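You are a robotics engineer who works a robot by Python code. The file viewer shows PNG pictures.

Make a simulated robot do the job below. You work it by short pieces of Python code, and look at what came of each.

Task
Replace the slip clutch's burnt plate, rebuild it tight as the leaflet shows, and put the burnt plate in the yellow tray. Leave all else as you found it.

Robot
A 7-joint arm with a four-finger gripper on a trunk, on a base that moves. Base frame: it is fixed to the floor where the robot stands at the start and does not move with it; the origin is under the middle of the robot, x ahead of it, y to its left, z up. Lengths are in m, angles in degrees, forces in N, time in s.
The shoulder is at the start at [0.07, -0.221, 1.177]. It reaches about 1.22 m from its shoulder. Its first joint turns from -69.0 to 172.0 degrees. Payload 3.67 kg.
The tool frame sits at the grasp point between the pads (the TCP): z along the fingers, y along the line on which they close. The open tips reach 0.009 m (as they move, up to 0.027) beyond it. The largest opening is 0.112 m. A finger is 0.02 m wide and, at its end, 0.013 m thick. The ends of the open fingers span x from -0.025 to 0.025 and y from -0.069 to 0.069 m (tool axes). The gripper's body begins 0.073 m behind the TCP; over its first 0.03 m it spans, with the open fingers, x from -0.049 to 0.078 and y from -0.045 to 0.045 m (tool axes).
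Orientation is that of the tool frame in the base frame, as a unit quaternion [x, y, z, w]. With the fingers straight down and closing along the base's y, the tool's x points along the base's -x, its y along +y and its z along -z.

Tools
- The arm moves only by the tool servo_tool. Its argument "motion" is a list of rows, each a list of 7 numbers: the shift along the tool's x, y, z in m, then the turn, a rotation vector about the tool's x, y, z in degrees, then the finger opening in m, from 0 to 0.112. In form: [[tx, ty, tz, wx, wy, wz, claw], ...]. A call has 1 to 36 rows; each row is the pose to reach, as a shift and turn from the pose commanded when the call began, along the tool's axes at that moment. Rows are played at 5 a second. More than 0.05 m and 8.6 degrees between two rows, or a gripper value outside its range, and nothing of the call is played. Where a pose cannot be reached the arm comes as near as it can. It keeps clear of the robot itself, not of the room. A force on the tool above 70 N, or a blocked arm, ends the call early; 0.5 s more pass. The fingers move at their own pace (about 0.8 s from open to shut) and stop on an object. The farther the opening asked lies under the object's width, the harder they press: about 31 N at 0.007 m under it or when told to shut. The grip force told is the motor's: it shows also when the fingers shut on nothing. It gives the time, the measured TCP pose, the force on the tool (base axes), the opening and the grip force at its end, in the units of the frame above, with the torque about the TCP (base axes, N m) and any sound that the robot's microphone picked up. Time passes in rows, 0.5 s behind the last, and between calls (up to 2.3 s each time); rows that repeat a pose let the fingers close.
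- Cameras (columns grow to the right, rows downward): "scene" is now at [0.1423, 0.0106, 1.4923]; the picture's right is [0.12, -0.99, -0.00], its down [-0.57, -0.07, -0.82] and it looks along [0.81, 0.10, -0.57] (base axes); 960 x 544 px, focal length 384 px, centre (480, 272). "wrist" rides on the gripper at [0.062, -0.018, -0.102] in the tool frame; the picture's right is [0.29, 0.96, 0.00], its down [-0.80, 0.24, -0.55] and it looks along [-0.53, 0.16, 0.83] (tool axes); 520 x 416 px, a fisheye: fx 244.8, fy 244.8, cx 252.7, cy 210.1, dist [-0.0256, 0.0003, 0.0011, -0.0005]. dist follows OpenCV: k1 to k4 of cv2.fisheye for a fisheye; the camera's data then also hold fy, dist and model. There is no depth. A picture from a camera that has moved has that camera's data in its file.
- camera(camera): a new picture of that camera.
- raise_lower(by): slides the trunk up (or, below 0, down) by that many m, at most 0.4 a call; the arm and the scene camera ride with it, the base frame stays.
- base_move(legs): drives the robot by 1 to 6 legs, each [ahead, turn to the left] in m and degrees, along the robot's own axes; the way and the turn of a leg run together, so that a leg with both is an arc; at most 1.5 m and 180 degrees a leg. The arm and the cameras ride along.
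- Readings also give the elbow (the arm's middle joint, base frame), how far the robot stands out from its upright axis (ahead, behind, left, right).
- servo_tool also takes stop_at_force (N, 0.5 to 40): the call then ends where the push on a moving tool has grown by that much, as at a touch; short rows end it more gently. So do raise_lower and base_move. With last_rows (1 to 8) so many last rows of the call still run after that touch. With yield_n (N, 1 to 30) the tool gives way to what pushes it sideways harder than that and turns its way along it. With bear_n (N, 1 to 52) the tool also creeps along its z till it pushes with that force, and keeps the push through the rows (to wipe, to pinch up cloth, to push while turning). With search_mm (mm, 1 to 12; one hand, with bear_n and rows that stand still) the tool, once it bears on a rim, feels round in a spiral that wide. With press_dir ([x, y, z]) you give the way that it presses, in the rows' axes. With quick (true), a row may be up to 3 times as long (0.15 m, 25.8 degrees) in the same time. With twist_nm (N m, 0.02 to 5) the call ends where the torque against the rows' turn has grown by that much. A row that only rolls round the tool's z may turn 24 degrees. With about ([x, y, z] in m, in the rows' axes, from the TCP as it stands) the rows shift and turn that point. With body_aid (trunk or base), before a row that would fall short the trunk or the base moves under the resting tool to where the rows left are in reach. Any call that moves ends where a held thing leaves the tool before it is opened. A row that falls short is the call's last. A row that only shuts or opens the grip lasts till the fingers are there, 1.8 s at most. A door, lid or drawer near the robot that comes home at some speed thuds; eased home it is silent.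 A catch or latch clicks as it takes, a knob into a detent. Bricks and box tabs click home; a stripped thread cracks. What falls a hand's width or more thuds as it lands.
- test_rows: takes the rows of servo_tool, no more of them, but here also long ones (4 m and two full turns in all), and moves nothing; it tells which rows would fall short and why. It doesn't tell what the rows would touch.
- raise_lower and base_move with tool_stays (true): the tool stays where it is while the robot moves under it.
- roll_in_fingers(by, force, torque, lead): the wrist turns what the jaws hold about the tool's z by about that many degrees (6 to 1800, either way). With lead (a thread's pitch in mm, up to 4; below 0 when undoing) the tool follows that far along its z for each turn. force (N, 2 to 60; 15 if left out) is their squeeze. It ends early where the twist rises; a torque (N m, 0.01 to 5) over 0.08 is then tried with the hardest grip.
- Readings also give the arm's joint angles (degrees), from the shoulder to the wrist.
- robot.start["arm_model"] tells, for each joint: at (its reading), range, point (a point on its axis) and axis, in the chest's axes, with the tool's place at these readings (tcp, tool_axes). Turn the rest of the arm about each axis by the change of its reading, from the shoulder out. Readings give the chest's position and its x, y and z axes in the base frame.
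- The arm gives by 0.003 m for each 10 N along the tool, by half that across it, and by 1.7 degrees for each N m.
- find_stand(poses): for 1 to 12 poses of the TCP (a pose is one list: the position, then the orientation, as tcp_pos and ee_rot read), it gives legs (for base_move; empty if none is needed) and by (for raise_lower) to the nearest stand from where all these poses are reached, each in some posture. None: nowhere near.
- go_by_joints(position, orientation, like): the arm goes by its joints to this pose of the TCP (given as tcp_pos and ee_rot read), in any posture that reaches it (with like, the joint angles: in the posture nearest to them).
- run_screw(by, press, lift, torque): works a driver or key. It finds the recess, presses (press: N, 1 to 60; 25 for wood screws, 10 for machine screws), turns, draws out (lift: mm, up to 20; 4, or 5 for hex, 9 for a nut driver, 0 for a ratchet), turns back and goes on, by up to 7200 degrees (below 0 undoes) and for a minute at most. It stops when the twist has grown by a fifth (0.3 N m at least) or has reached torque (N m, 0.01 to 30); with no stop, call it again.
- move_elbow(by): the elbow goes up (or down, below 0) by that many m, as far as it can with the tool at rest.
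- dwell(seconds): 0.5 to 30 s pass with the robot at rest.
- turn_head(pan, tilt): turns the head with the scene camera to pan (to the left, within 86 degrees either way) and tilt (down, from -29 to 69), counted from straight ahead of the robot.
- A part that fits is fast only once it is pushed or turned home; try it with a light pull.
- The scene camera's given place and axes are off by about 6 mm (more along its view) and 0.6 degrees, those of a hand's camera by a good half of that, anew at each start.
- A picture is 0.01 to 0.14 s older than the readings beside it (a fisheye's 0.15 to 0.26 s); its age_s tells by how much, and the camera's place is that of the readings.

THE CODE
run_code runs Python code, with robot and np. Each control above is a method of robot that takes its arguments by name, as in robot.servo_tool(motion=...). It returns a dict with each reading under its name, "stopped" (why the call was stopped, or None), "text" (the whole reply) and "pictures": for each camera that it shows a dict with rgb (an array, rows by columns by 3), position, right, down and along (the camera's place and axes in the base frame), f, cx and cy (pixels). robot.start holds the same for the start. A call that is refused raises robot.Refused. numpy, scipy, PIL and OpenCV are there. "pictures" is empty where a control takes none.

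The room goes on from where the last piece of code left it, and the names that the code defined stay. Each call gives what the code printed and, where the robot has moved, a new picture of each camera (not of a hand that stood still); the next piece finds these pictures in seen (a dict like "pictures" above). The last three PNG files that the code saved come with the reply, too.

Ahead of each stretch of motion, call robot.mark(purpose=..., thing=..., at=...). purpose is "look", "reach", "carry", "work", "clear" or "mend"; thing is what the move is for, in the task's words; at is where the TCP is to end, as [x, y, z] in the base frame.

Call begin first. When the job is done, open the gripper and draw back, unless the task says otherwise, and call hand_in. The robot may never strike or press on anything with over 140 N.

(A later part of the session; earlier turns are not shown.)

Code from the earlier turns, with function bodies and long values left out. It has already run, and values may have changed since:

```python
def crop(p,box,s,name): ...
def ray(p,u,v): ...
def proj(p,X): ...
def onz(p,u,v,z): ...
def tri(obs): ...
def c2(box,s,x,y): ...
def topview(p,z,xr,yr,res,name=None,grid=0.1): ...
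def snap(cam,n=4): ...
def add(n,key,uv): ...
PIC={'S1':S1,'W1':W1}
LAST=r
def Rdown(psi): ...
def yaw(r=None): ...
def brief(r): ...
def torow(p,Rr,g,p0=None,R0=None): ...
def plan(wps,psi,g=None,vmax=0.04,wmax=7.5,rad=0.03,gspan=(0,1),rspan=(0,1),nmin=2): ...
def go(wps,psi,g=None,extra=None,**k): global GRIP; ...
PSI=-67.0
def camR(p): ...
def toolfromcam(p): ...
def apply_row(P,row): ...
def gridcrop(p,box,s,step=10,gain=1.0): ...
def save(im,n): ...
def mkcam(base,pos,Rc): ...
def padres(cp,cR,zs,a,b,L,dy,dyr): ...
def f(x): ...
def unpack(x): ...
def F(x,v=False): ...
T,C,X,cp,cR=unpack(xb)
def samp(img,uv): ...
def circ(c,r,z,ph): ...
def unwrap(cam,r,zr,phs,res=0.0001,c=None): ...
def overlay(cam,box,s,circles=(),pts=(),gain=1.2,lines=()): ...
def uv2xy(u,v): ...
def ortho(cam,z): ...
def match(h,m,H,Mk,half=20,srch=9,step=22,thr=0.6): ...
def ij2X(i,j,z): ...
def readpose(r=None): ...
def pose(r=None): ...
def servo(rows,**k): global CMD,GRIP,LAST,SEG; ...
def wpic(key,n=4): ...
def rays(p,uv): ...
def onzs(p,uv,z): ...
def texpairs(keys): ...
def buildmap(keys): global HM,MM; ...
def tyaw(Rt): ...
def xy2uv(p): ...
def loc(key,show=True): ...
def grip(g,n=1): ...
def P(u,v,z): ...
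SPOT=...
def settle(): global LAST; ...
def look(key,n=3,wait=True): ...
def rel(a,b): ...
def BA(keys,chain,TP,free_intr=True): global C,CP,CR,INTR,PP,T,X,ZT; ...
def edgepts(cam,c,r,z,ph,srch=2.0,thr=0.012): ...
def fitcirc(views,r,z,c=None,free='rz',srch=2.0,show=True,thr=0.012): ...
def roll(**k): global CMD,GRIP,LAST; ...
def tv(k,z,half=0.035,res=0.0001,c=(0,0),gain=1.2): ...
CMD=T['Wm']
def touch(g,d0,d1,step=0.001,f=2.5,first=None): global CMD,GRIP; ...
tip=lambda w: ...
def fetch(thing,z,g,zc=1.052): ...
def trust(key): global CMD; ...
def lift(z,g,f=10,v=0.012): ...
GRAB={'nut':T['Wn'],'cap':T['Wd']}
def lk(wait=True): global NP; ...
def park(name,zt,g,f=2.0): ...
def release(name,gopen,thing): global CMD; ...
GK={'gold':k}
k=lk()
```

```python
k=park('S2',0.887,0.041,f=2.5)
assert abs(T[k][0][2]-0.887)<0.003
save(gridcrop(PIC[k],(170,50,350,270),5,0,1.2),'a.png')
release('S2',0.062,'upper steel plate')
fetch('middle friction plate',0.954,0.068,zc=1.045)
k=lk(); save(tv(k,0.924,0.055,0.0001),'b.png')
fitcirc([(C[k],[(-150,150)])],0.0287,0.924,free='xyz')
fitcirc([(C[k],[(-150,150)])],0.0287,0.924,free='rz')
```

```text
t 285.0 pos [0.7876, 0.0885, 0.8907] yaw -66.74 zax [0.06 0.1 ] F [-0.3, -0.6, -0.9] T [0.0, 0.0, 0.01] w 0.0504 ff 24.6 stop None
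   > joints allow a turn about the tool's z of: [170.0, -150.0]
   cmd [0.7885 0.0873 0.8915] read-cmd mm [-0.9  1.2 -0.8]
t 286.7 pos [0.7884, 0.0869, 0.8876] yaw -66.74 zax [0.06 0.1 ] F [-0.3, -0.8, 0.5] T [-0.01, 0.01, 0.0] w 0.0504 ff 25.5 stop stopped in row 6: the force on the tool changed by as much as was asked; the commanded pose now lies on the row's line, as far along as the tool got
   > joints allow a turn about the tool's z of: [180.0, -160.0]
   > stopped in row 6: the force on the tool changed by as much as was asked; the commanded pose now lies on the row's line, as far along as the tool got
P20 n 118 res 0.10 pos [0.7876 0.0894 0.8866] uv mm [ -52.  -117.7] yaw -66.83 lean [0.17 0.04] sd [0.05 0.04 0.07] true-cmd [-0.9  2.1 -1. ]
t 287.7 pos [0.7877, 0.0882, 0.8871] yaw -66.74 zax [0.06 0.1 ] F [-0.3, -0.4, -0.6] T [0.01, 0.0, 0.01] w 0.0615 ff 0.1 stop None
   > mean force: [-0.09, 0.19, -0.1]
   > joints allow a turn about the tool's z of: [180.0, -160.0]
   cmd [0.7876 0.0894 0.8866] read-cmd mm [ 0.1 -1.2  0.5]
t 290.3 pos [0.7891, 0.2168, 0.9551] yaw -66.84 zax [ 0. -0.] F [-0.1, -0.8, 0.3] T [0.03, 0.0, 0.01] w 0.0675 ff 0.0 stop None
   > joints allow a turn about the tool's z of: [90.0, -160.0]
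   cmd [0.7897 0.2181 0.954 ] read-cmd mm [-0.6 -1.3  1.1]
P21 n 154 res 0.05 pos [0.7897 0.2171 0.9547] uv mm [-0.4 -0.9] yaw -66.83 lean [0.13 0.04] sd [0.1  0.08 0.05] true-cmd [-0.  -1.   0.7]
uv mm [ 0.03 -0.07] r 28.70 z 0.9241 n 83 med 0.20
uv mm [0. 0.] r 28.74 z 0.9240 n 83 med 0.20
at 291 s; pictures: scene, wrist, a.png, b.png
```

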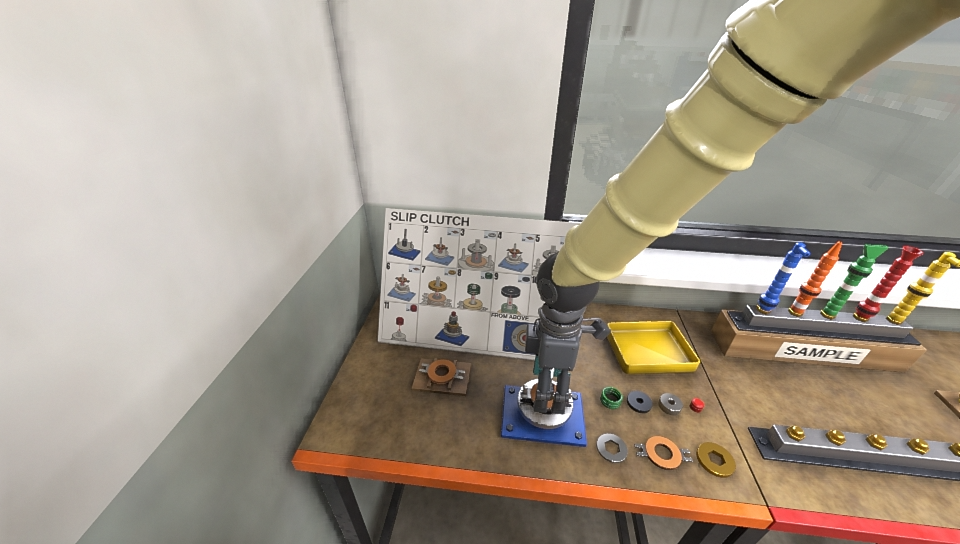

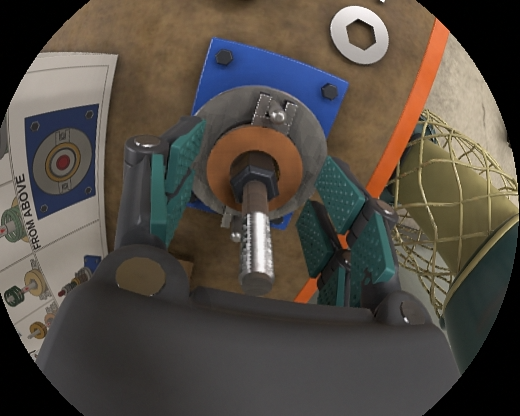

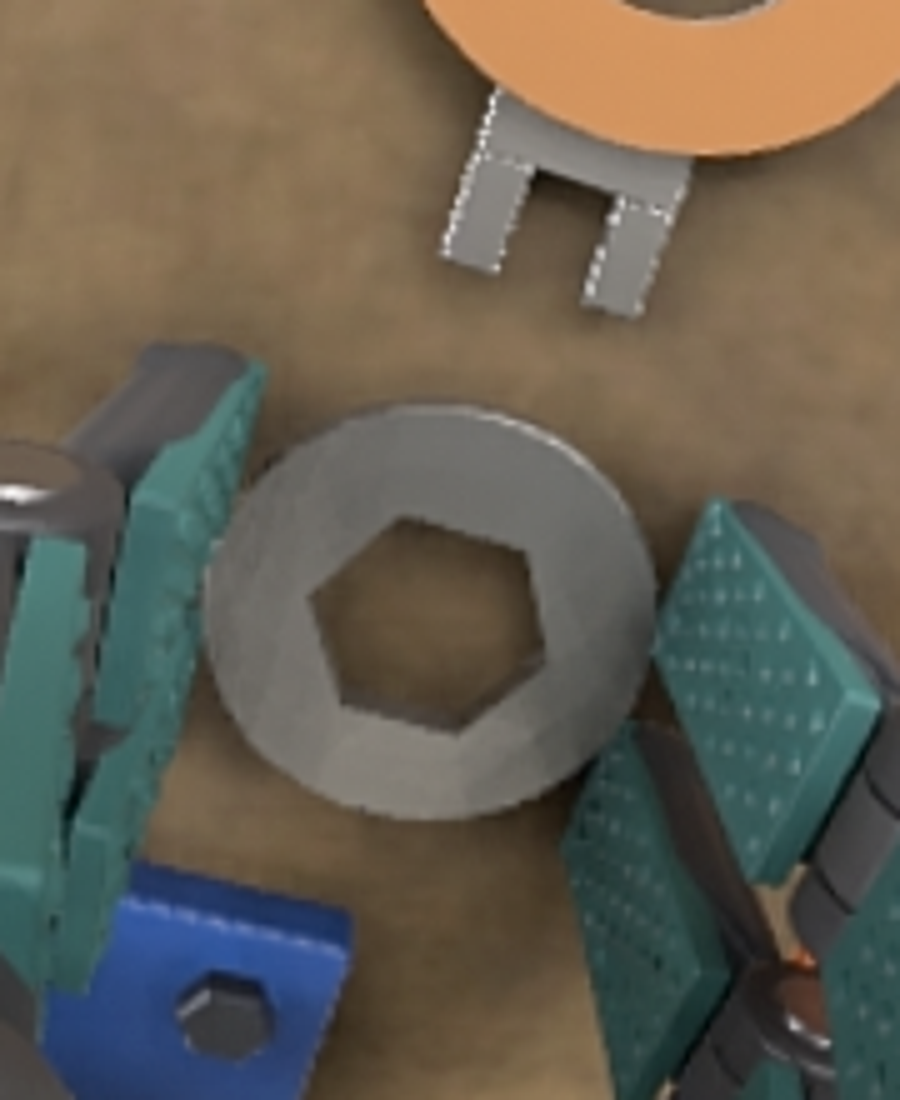

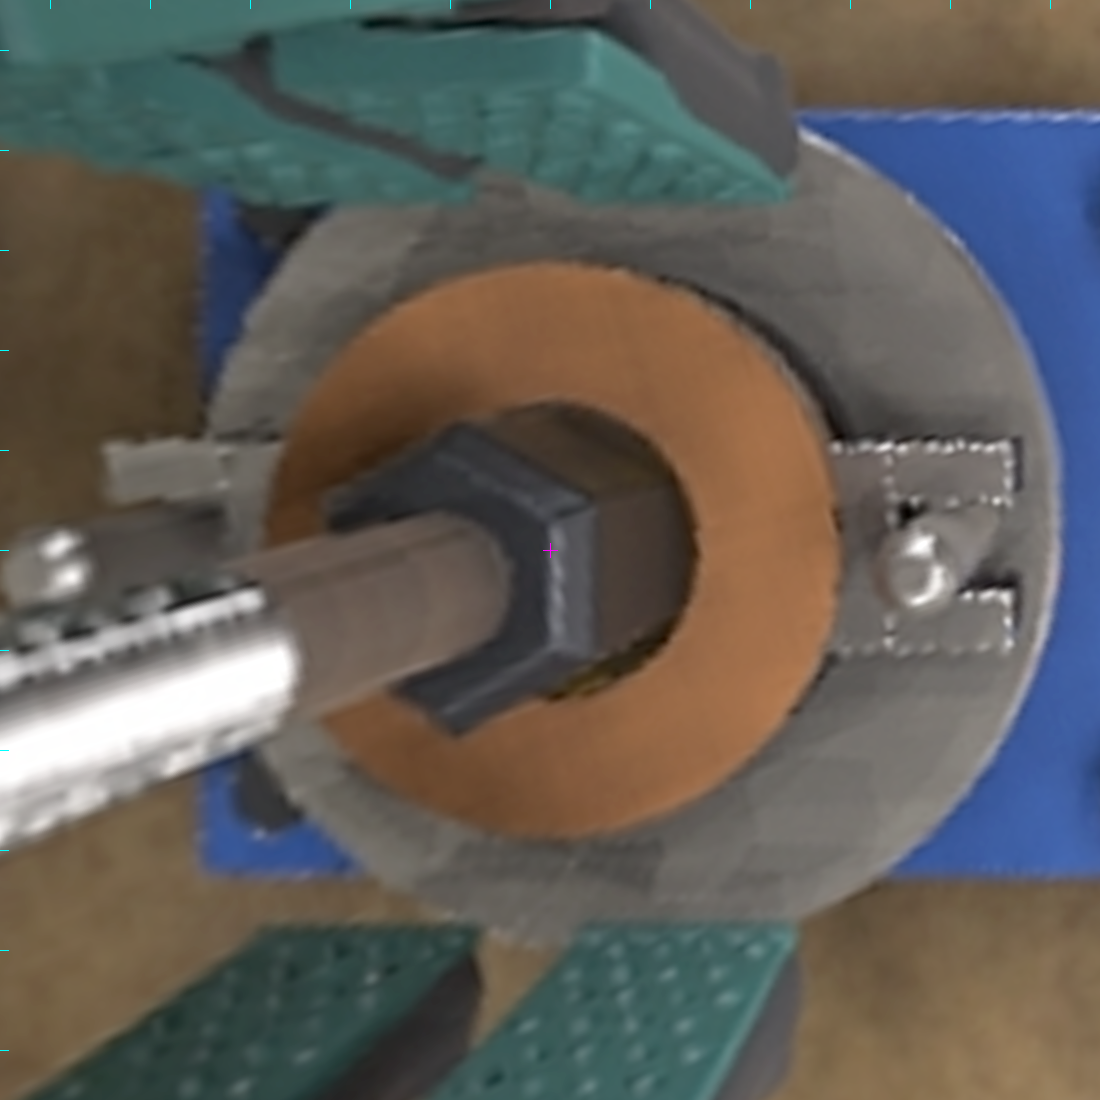

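```python
trust('P21')
go([P(0,0,0.945)],PSI,0.065,vmax=0.004,stop_at_force=6)
k=lk()
assert abs(T[k][0][2]-0.945)<0.001
grip(0.047)
k=lk(); GRAB['F2']=T[k]; GK['F2']=k
robot.mark(purpose="carry",thing="middle friction plate",at=list(P(*SPOT['F2'],0.886)))
lift(1.045,0.047,v=0.015)
k=lk(); save(gridcrop(PIC[k],(170,30,350,290),5,0,1.2),'b.png')
save(gridcrop(snap('scene'),(505,330,595,440),10,0,1.0),'a.png')
```

```text
t 291.9 pos [0.79, 0.2182, 0.9449] yaw -67.32 zax [-0.03  0.16] F [0.0, -1.0, 0.8] T [-0.01, -0.01, 0.0] w 0.0649 ff 0.0 stop None
   > joints allow a turn about the tool's z of: [90.0, -160.0]
   cmd [0.7897 0.2181 0.945 ] read-cmd mm [ 0.3  0.1 -0.1]
P22 n 142 res 0.06 pos [0.7899 0.218  0.9452] uv mm [ 0.2 -0.2] yaw -67.32 lean [0.06 0.05] sd [0.09 0.07 0.05] true-cmd [ 0.2 -0.1  0.2]
t 293.0 pos [0.7901, 0.2181, 0.9448] yaw -67.32 zax [-0.1   0.06] F [0.6, -0.5, -0.5] T [-0.02, 0.04, -0.03] w 0.0565 ff 26.4 stop None
   > mean force: [0.11, -0.1, 0.34]
   > joints allow a turn about the tool's z of: [90.0, -160.0]
   cmd [0.7897 0.2181 0.945 ] read-cmd mm [ 0.4  0.  -0.2]
P23 n 153 res 0.06 pos [0.7901 0.2177 0.9451] uv mm [ 0.3 -0.5] yaw -67.31 lean [0.02 0.01] sd [0.09 0.07 0.05] true-cmd [ 0.4 -0.4  0.1]
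t 298.1 pos [0.7905, 0.2189, 1.0464] yaw -67.32 zax [-0.03  0.16] F [0.0, -0.2, -0.8] T [0.02, 0.0, 0.01] w 0.0565 ff 26.2 stop None
   > joints allow a turn about the tool's z of: [100.0, -160.0]
   cmd [0.7897 0.2181 1.045 ] read-cmd mm [0.8 0.8 1.4]
P24 n 365 res 0.04 pos [0.7906 0.2194 1.0462] uv mm [1.3 0.9] yaw -67.32 lean [0.07 0.07] sd [0.13 0.11 0.06] true-cmd [0.9 1.3 1.2]
at 299 s; pictures: scene, wrist, b.png, a.png
```

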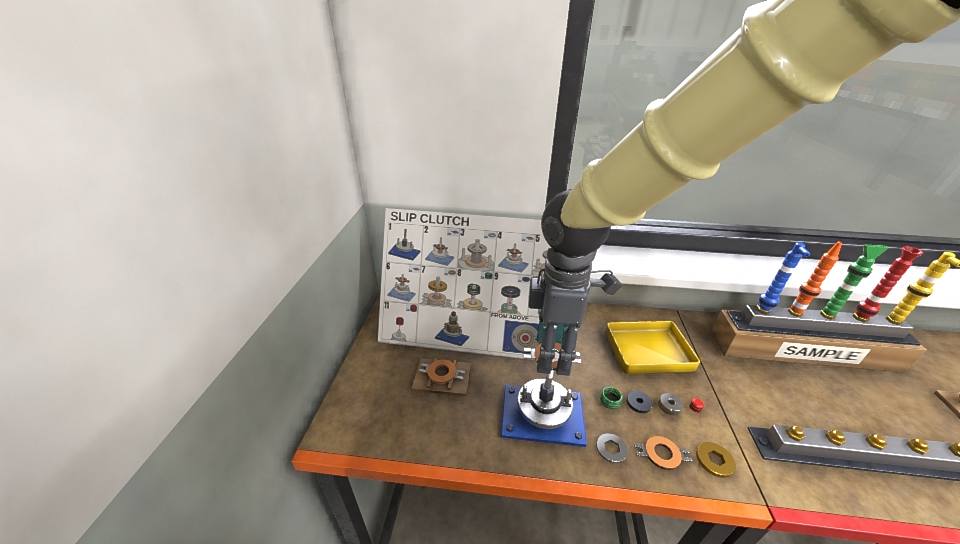

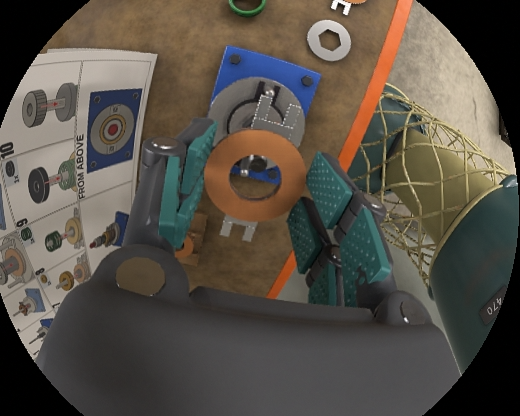

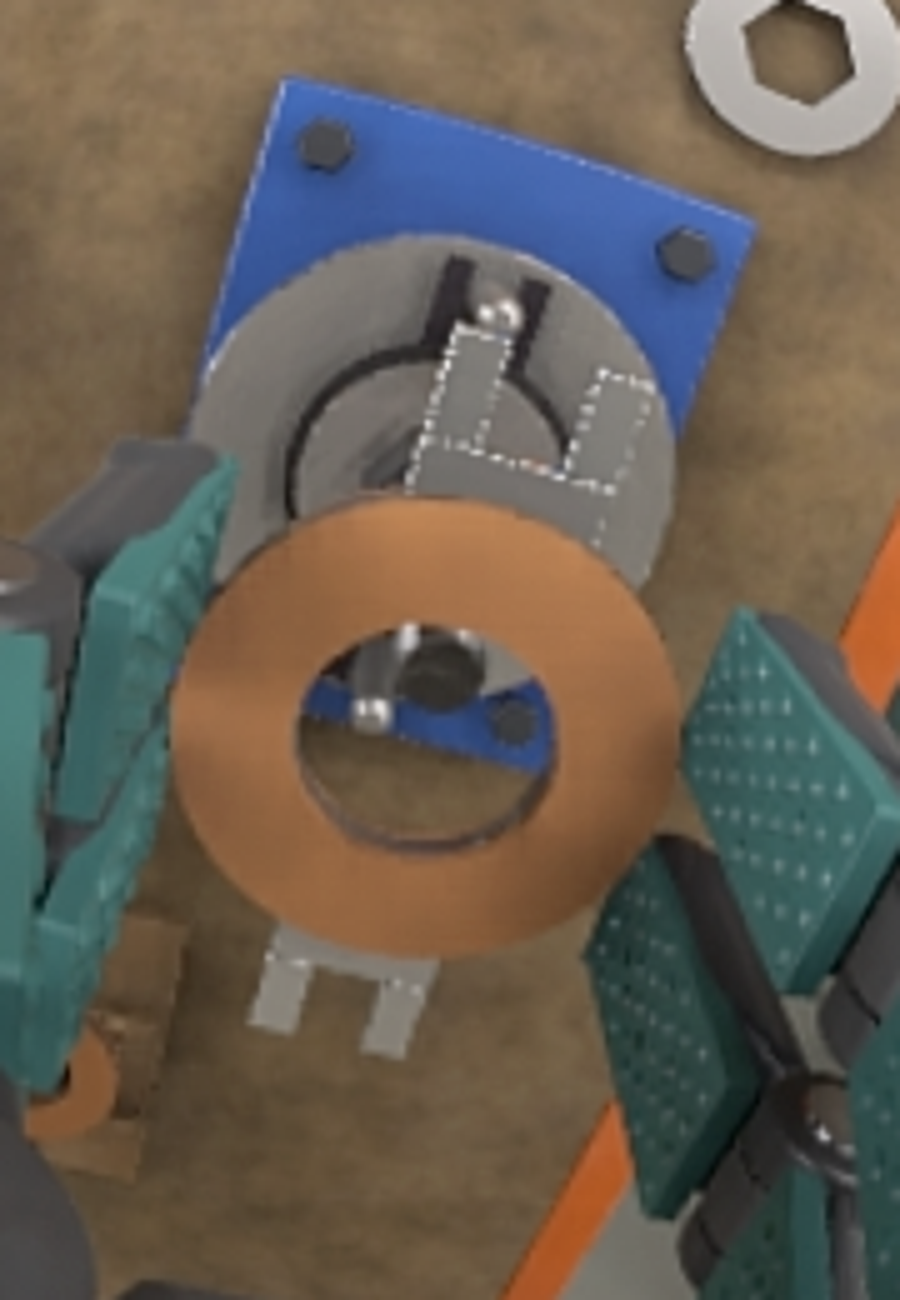

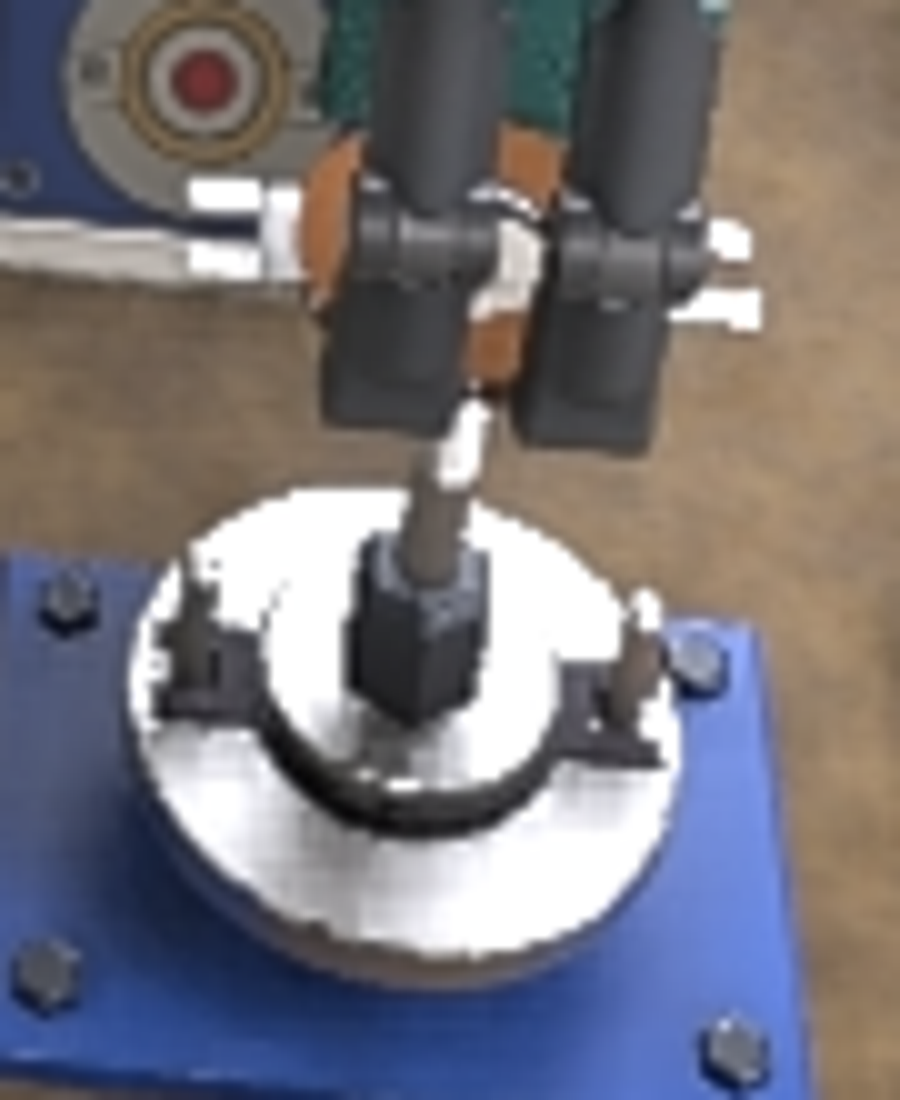

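```python
print(robot.test_rows(motion=[torow(P(-0.055,0.275,0.96),Rdown(PSI),0.047),torow(P(-0.055,0.275,0.886),Rdown(PSI),0.047),torow(P(0.066,0.206,0.90),Rdown(PSI),0.047),torow(P(0.2,-0.25,0.90),Rdown(PSI),0.047)])['text'])
k=park('F2',0.8865,0.047,f=2.5); print(LAST['joint angles'])
assert abs(T[k][0][2]-0.887)<0.003
save(gridcrop(PIC[k],(0,0,520,330),2.5,0,1.2),'a.png')
release('F2',0.067,'middle friction plate')
fetch('lower steel plate',0.948,0.066,zc=1.045)
k=lk(); save(tv(k,0.917,0.055,0.0001),'b.png')
fitcirc([(C[k],[(-150,150)])],0.026,0.917,free='xyz')
fitcirc([(C[k],[(-150,150)])],0.026,0.917,free='rz')
fitcirc([(C[k],[(-120,-30),(30,120)])],0.0287,0.912,free='z')
```

```text
every row is in reach
t 302.1 pos [0.6636, 0.3701, 0.8913] yaw -67.32 zax [-0.03  0.16] F [0.2, 0.6, -0.4] T [-0.05, 0.04, -0.01] w 0.0565 ff 26.2 stop None
   > joints allow a turn about the tool's z of: [60.0, -180.0]
   cmd [0.6651 0.3717 0.891 ] read-cmd mm [-1.5 -1.6  0.3]
t 303.9 pos [0.6664, 0.3721, 0.8892] yaw -67.32 zax [-0.1   0.06] F [-0.1, -0.2, 0.5] T [0.02, 0.03, 0.02] w 0.0565 ff 26.7 stop stopped in row 6: the force on the tool changed by as much as was asked; the commanded pose now lies on the row's line, as far along as the tool got
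   > joints allow a turn about the tool's z of: [50.0, -180.0]
   > stopped in row 6: the force on the tool changed by as much as was asked; the commanded pose now lies on the row's line, as far along as the tool got
P25 n 103 res 0.15 pos [0.6654 0.3737 0.8867] uv mm [-53.9 191.7] yaw -67.37 lean [0.11 0.05] sd [0.04 0.04 0.06] true-cmd [ 0.3  1.9 -2.5]
[133.0, -7.2, 40.5, 117.2, -51.9, -31.4, -8.3]
t 304.9 pos [0.6666, 0.3721, 0.889] yaw -67.32 zax [-0.1   0.06] F [0.3, -0.1, 0.0] T [0.03, -0.03, 0.02] w 0.0671 ff 0.0 stop None
   > mean force: [0.18, 0.14, -0.18]
   > joints allow a turn about the tool's z of: [50.0, -180.0]
   cmd [0.6654 0.3737 0.8867] read-cmd mm [ 1.2 -1.6  2.3]
t 308.0 pos [0.7912, 0.2164, 0.9488] yaw -67.32 zax [-0.16 -0.03] F [0.3, -0.5, 0.4] T [0.01, -0.01, 0.04] w 0.0655 ff 0.1 stop None
   > joints allow a turn about the tool's z of: [180.0, -160.0]
   cmd [0.7897 0.2181 0.948 ] read-cmd mm [ 1.5 -1.7  0.8]
P26 n 146 res 0.06 pos [0.7915 0.2177 0.948 ] uv mm [ 1.5 -1.1] yaw -67.30 lean [-0.12 -0.01] sd [0.1  0.07 0.05] true-cmd [ 1.8 -0.4  0. ]
uv mm [ 0.2  -0.31] r 26.00 z 0.9167 n 93 med 0.21
uv mm [0. 0.] r 26.15 z 0.9160 n 93 med 0.21
uv mm [0. 0.] r 28.70 z 0.9099 n 46 med 0.33
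at 308 s; pictures: scene, wrist, a.png, b.png
```

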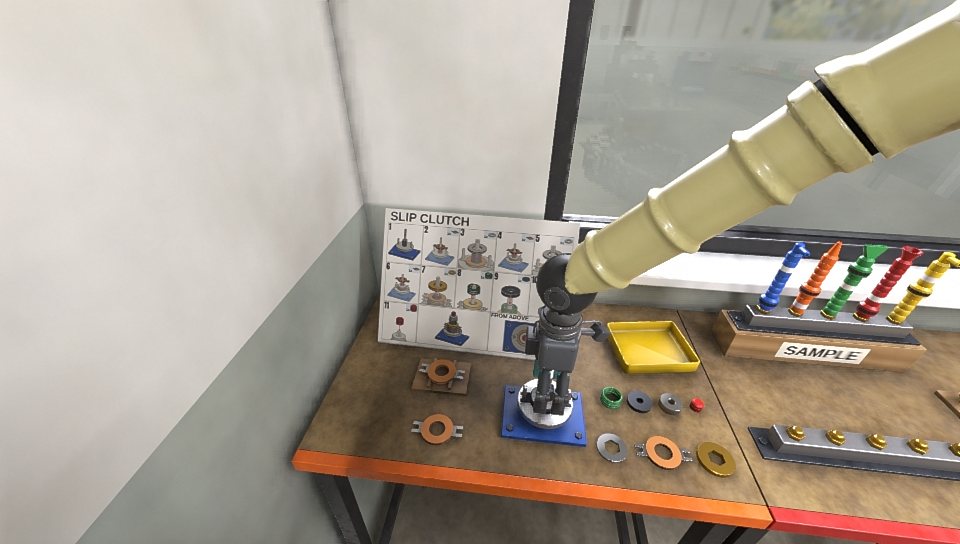

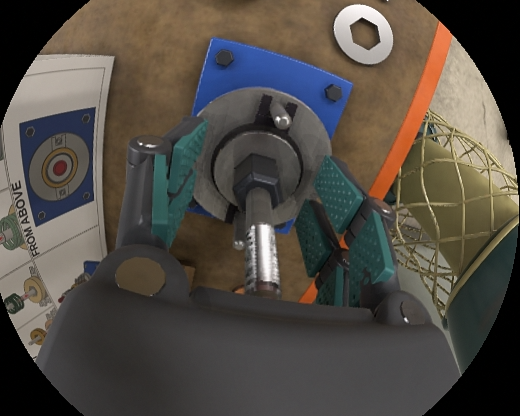

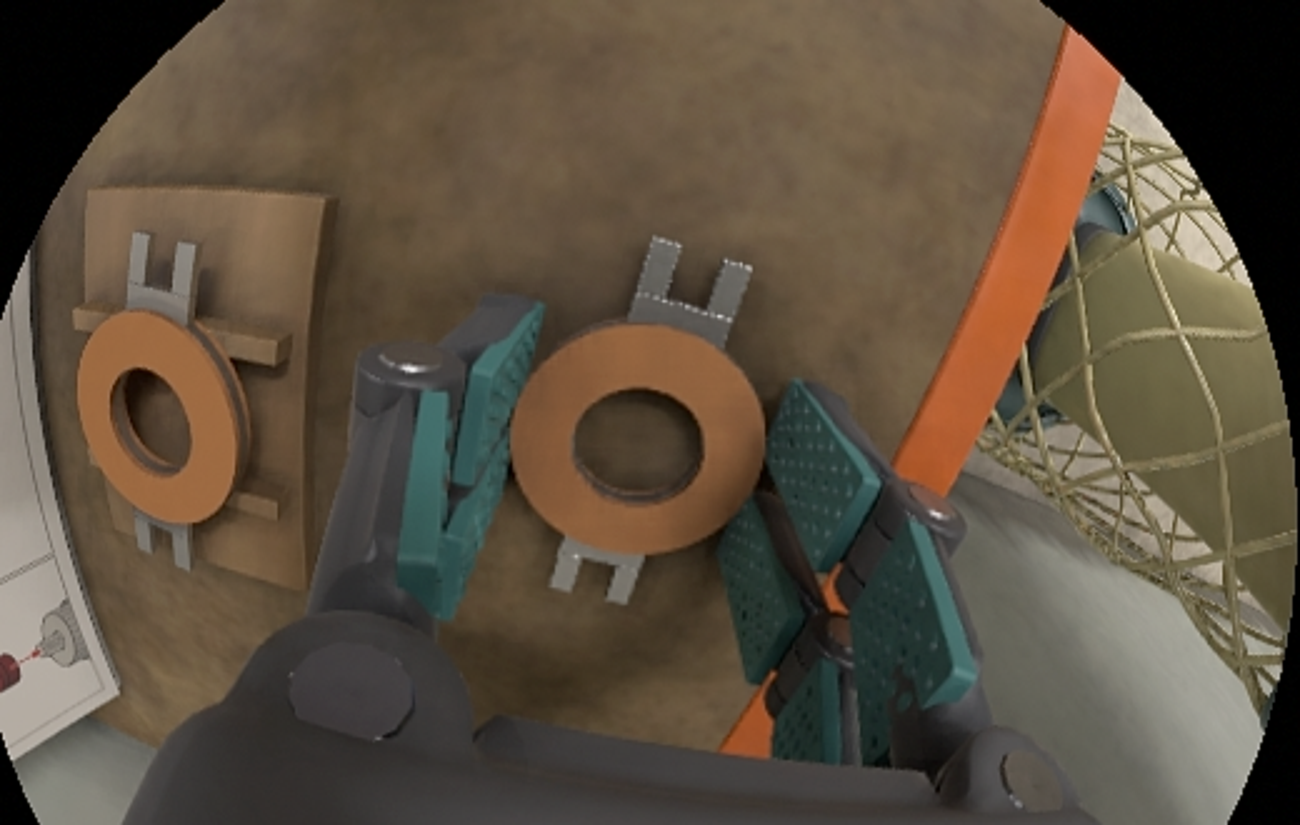

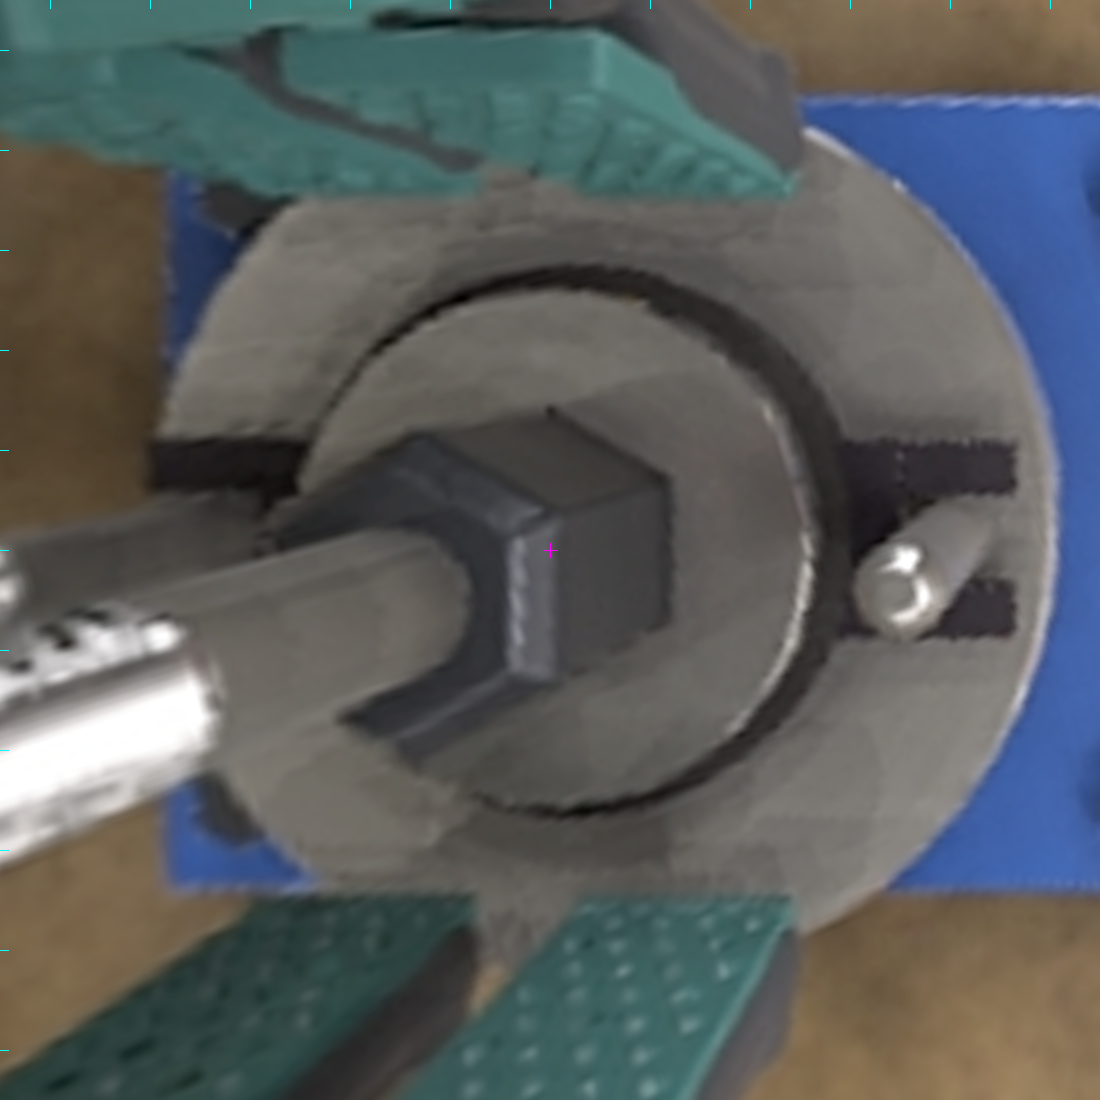

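```python
trust('P26')
r=go([P(0,0,0.9394)],PSI,0.061,vmax=0.004,stop_at_force=6)
k=lk()
assert abs(T[k][0][2]-0.9394)<0.0009 and not r['stopped']
grip(0.041)
k=lk(); GRAB['S1']=T[k]; GK['S1']=k
robot.mark(purpose="carry",thing="lower steel plate",at=list(P(*SPOT['S1'],0.886)))
lift(1.045,0.041,v=0.015)
k=lk(); save(gridcrop(PIC[k],(170,30,350,290),5,0,1.2),'b.png')
save(gridcrop(snap('scene'),(505,330,595,440),10,0,1.0),'a.png')
```

```text
t 309.5 pos [0.7884, 0.2159, 0.9389] yaw -66.84 zax [-0.16 -0.03] F [-0.1, 0.2, -0.4] T [-0.01, -0.02, 0.02] w 0.0617 ff 0.1 stop None
   > joints allow a turn about the tool's z of: [180.0, -160.0]
   cmd [0.7897 0.2181 0.9394] read-cmd mm [-1.3 -2.2 -0.5]
P27 n 145 res 0.05 pos [0.7887 0.2169 0.9382] uv mm [-1.4 -0.7] yaw -66.80 lean [-0.12 -0.01] sd [0.08 0.06 0.05] true-cmd [-1.  -1.2 -1.2]
Traceback (most recent call last):
  File "code49", line 5, in <module>
    assert abs(T[k][0][2]-0.9394)<0.0009 and not r['stopped']
           ^^^^^^^^^^^^^^^^^^^^^^^^^^^^^^^^^^^^^^^^^^^^^^^^^^
AssertionError
at 310 s; pictures: scene, wrist
```

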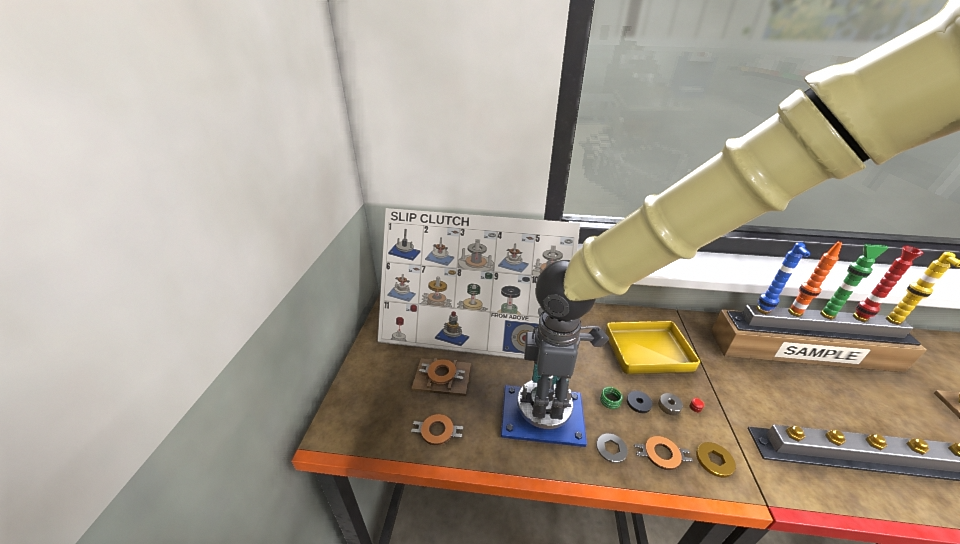

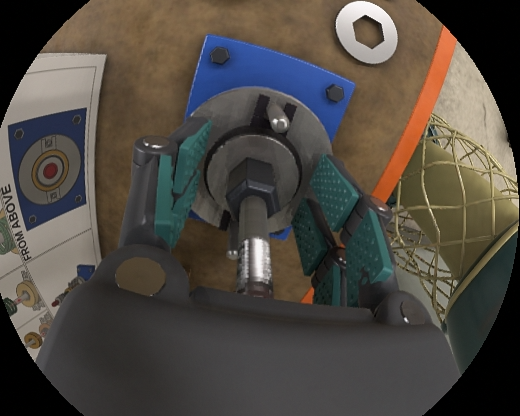

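```python
trust('P27')
tgt=P(-0.0003,-0.0002,0.9393)
servo([torow(tgt,CMD[1],0.058),torow(tgt,CMD[1],0.041),torow(tgt,CMD[1],0.041)])
k=lk(); GRAB['S1']=T[k]; GK['S1']=k
assert LAST['grip_width']<0.052
robot.mark(purpose="carry",thing="lower steel plate",at=list(P(*SPOT['S1'],0.886)))
lift(1.045,0.041,v=0.015)
k=lk(); save(gridcrop(PIC[k],(170,30,350,290),5,0,1.2),'b.png')
save(gridcrop(snap('scene'),(505,330,595,440),10,0,1.0),'a.png')
```

```text
t 310.8 pos [0.79, 0.2172, 0.9414] yaw -66.84 zax [-0.16 -0.03] F [1.1, -0.1, 1.2] T [0.02, -0.01, -0.02] w 0.0503 ff 28.0 stop None
   > mean force: [0.38, 0.07, 0.54]
   > joints allow a turn about the tool's z of: [180.0, -160.0]
   cmd [0.7895 0.2178 0.9393] read-cmd mm [ 0.5 -0.6  2.1]
P28 n 149 res 0.05 pos [0.7895 0.2183 0.9393] uv mm [-0.1  0.3] yaw -66.81 lean [-0.15  0.04] sd [0.09 0.06 0.05] true-cmd [-0.   0.5  0. ]
t 316.2 pos [0.7893, 0.2177, 1.0473] yaw -66.84 zax [-0.16 -0.03] F [-0.1, 0.2, -1.2] T [0.02, 0.0, -0.02] w 0.0503 ff 27.9 stop None
   > joints allow a turn about the tool's z of: [180.0, -160.0]
   cmd [0.7895 0.2178 1.045 ] read-cmd mm [-0.2 -0.1  2.3]
P29 n 322 res 0.04 pos [0.7887 0.2171 1.0466] uv mm [-1.3 -0.6] yaw -66.82 lean [-0.13  0.06] sd [0.13 0.11 0.06] true-cmd [-0.8 -0.7  1.6]
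at 317 s; pictures: scene, wrist, b.png, a.png
```

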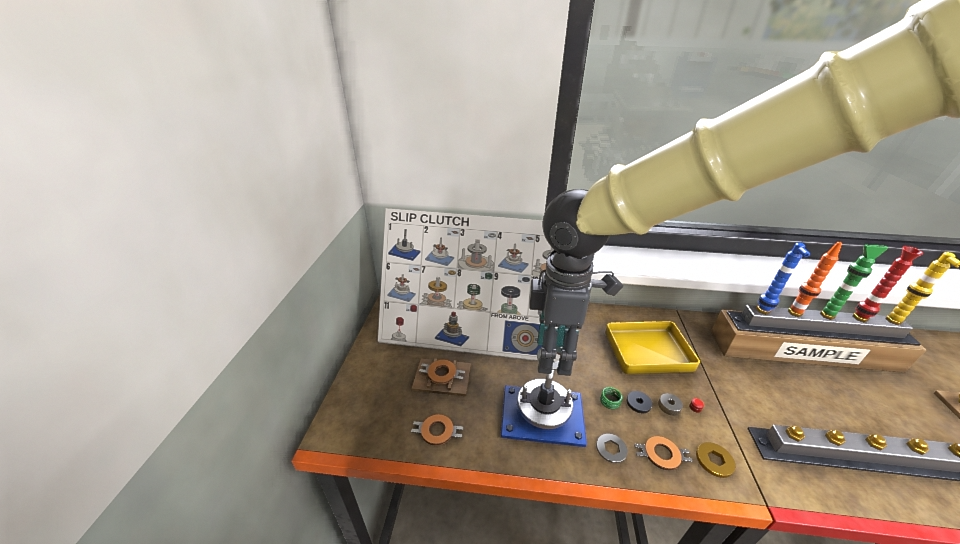

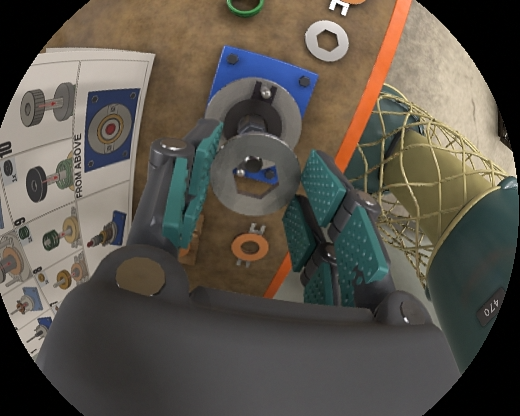

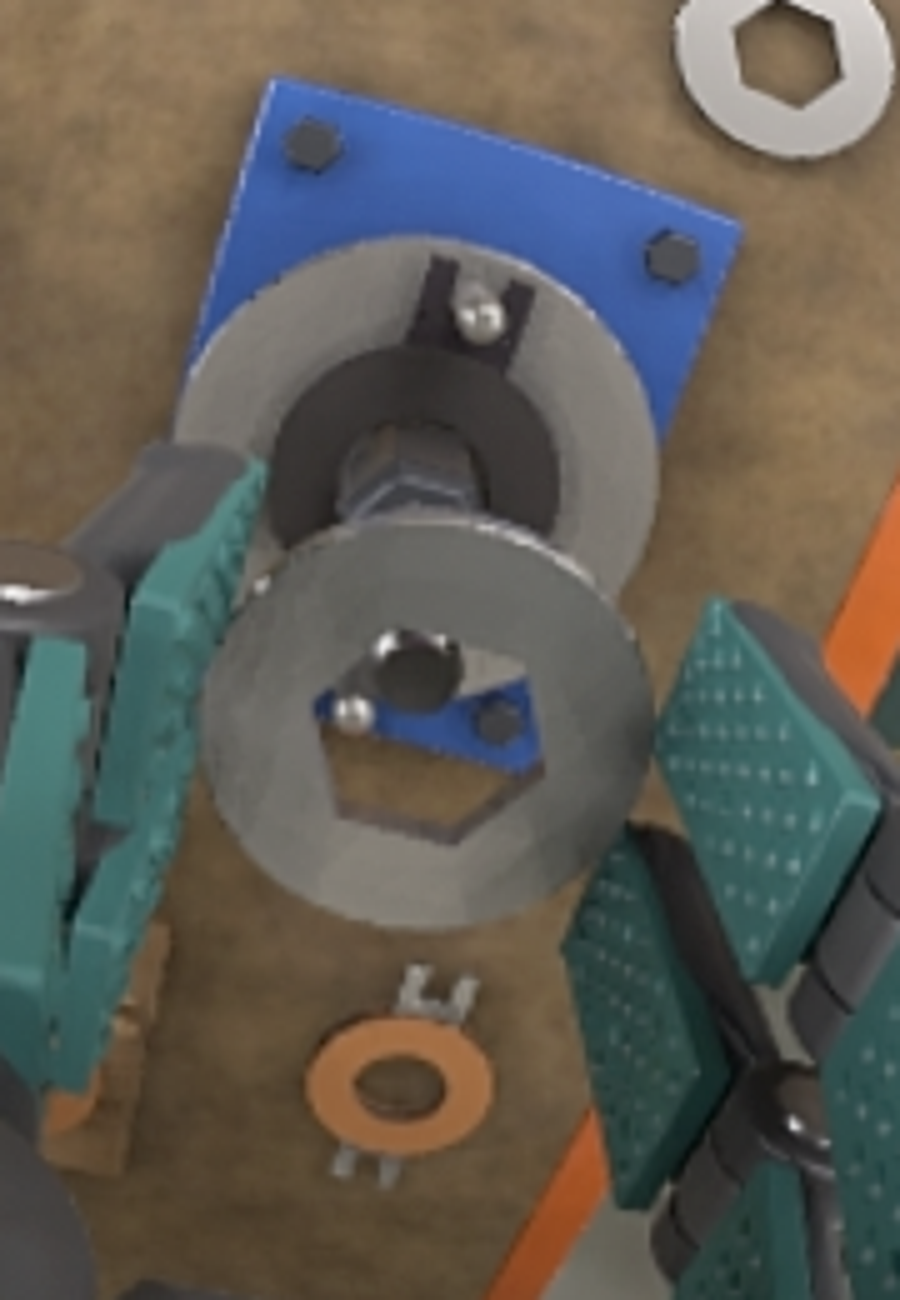

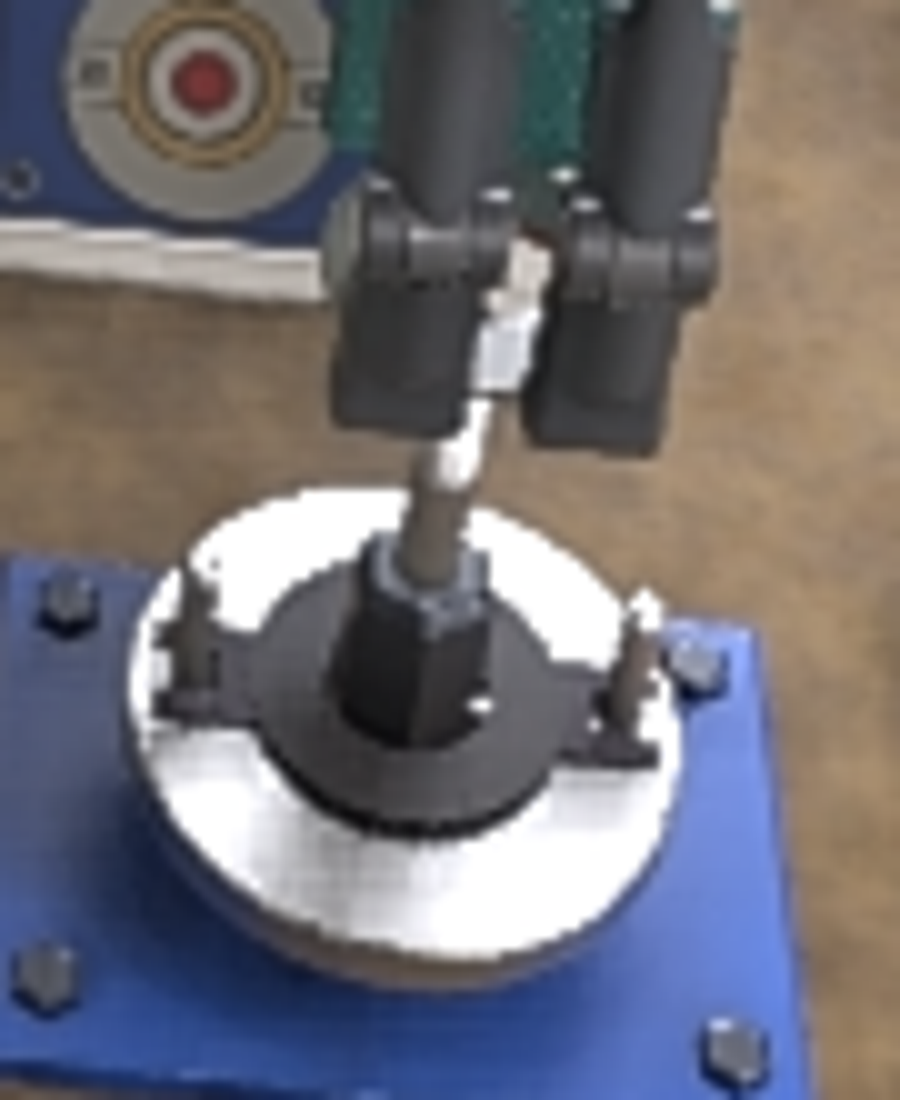

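```python
SPOT['S1']=(-0.055,0.278)
k=park('S1',0.8865,0.041,f=2.5); print(LAST['joint angles'])
assert abs(T[k][0][2]-0.887)<0.003
save(gridcrop(PIC[k],(0,0,520,330),2.5,0,1.2),'a.png')
release('S1',0.062,'lower steel plate')
fetch('burnt plate',0.943,0.068,zc=1.045)
k=lk(); save(tv(k,0.9118,0.055,0.0001,gain=1.5),'b.png')
fitcirc([(C[k],[(-150,150)])],0.0287,0.912,free='xyz')
fitcirc([(C[k],[(-150,150)])],0.0287,0.912,free='rz')
```

```text
t 319.6 pos [0.6307, 0.4514, 0.8912] yaw -67.16 zax [0.32 0.06] F [0.0, -0.6, -0.2] T [0.05, -0.01, -0.02] w 0.0503 ff 27.7 stop None
   > joints allow a turn about the tool's z of: [20.0, -180.0]
   cmd [0.6309 0.4528 0.891 ] read-cmd mm [-0.2 -1.4  0.2]
t 321.2 pos [0.6319, 0.4525, 0.8872] yaw -67.16 zax [ 0.25 -0.03] F [0.4, 0.0, 0.6] T [-0.02, 0.08, 0.0] w 0.0503 ff 27.6 stop stopped in row 6: the force on the tool changed by as much as was asked; the commanded pose now lies on the row's line, as far along as the tool got
   > joints allow a turn about the tool's z of: [20.0, -180.0]
   > stopped in row 6: the force on the tool changed by as much as was asked; the commanded pose now lies on the row's line, as far along as the tool got
P30 n 99 res 0.19 pos [0.6313 0.4549 0.8862] uv mm [-53.8 279.8] yaw -67.33 lean [0.12 0.03] sd [0.06 0.06 0.09] true-cmd [ 0.4  2.1 -1. ]
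[131.2, -13.8, 45.0, 109.0, -47.2, -35.4, -7.8]
t 322.3 pos [0.6297, 0.4511, 0.8872] yaw -67.16 zax [ 0.25 -0.03] F [-0.3, -0.3, -0.8] T [-0.02, 0.0, 0.02] w 0.0625 ff 0.1 stop None
   > mean force: [0.08, -0.07, -0.12]
   > joints allow a turn about the tool's z of: [20.0, -180.0]
   cmd [0.6313 0.4549 0.8862] read-cmd mm [-1.6 -3.8  1. ]
t 325.9 pos [0.7877, 0.2137, 0.9455] yaw -66.90 zax [ 0.1  -0.06] F [-0.1, 0.4, -0.1] T [0.01, 0.01, 0.01] w 0.0684 ff 0.1 stop None
   > joints allow a turn about the tool's z of: [180.0, -160.0]
   cmd [0.7897 0.2181 0.943 ] read-cmd mm [-2.  -4.4  2.5]
P31 n 155 res 0.06 pos [0.7878 0.2143 0.9442] uv mm [-3.2 -2.7] yaw -66.87 lean [0.21 0.02] sd [0.08 0.07 0.05] true-cmd [-1.9 -3.8  1.2]
uv mm [ 0.17 -0.38] r 28.70 z 0.9121 n 89 med 0.20
uv mm [0. 0.] r 28.88 z 0.9113 n 89 med 0.21
at 326 s; pictures: scene, wrist, a.png, b.png
```

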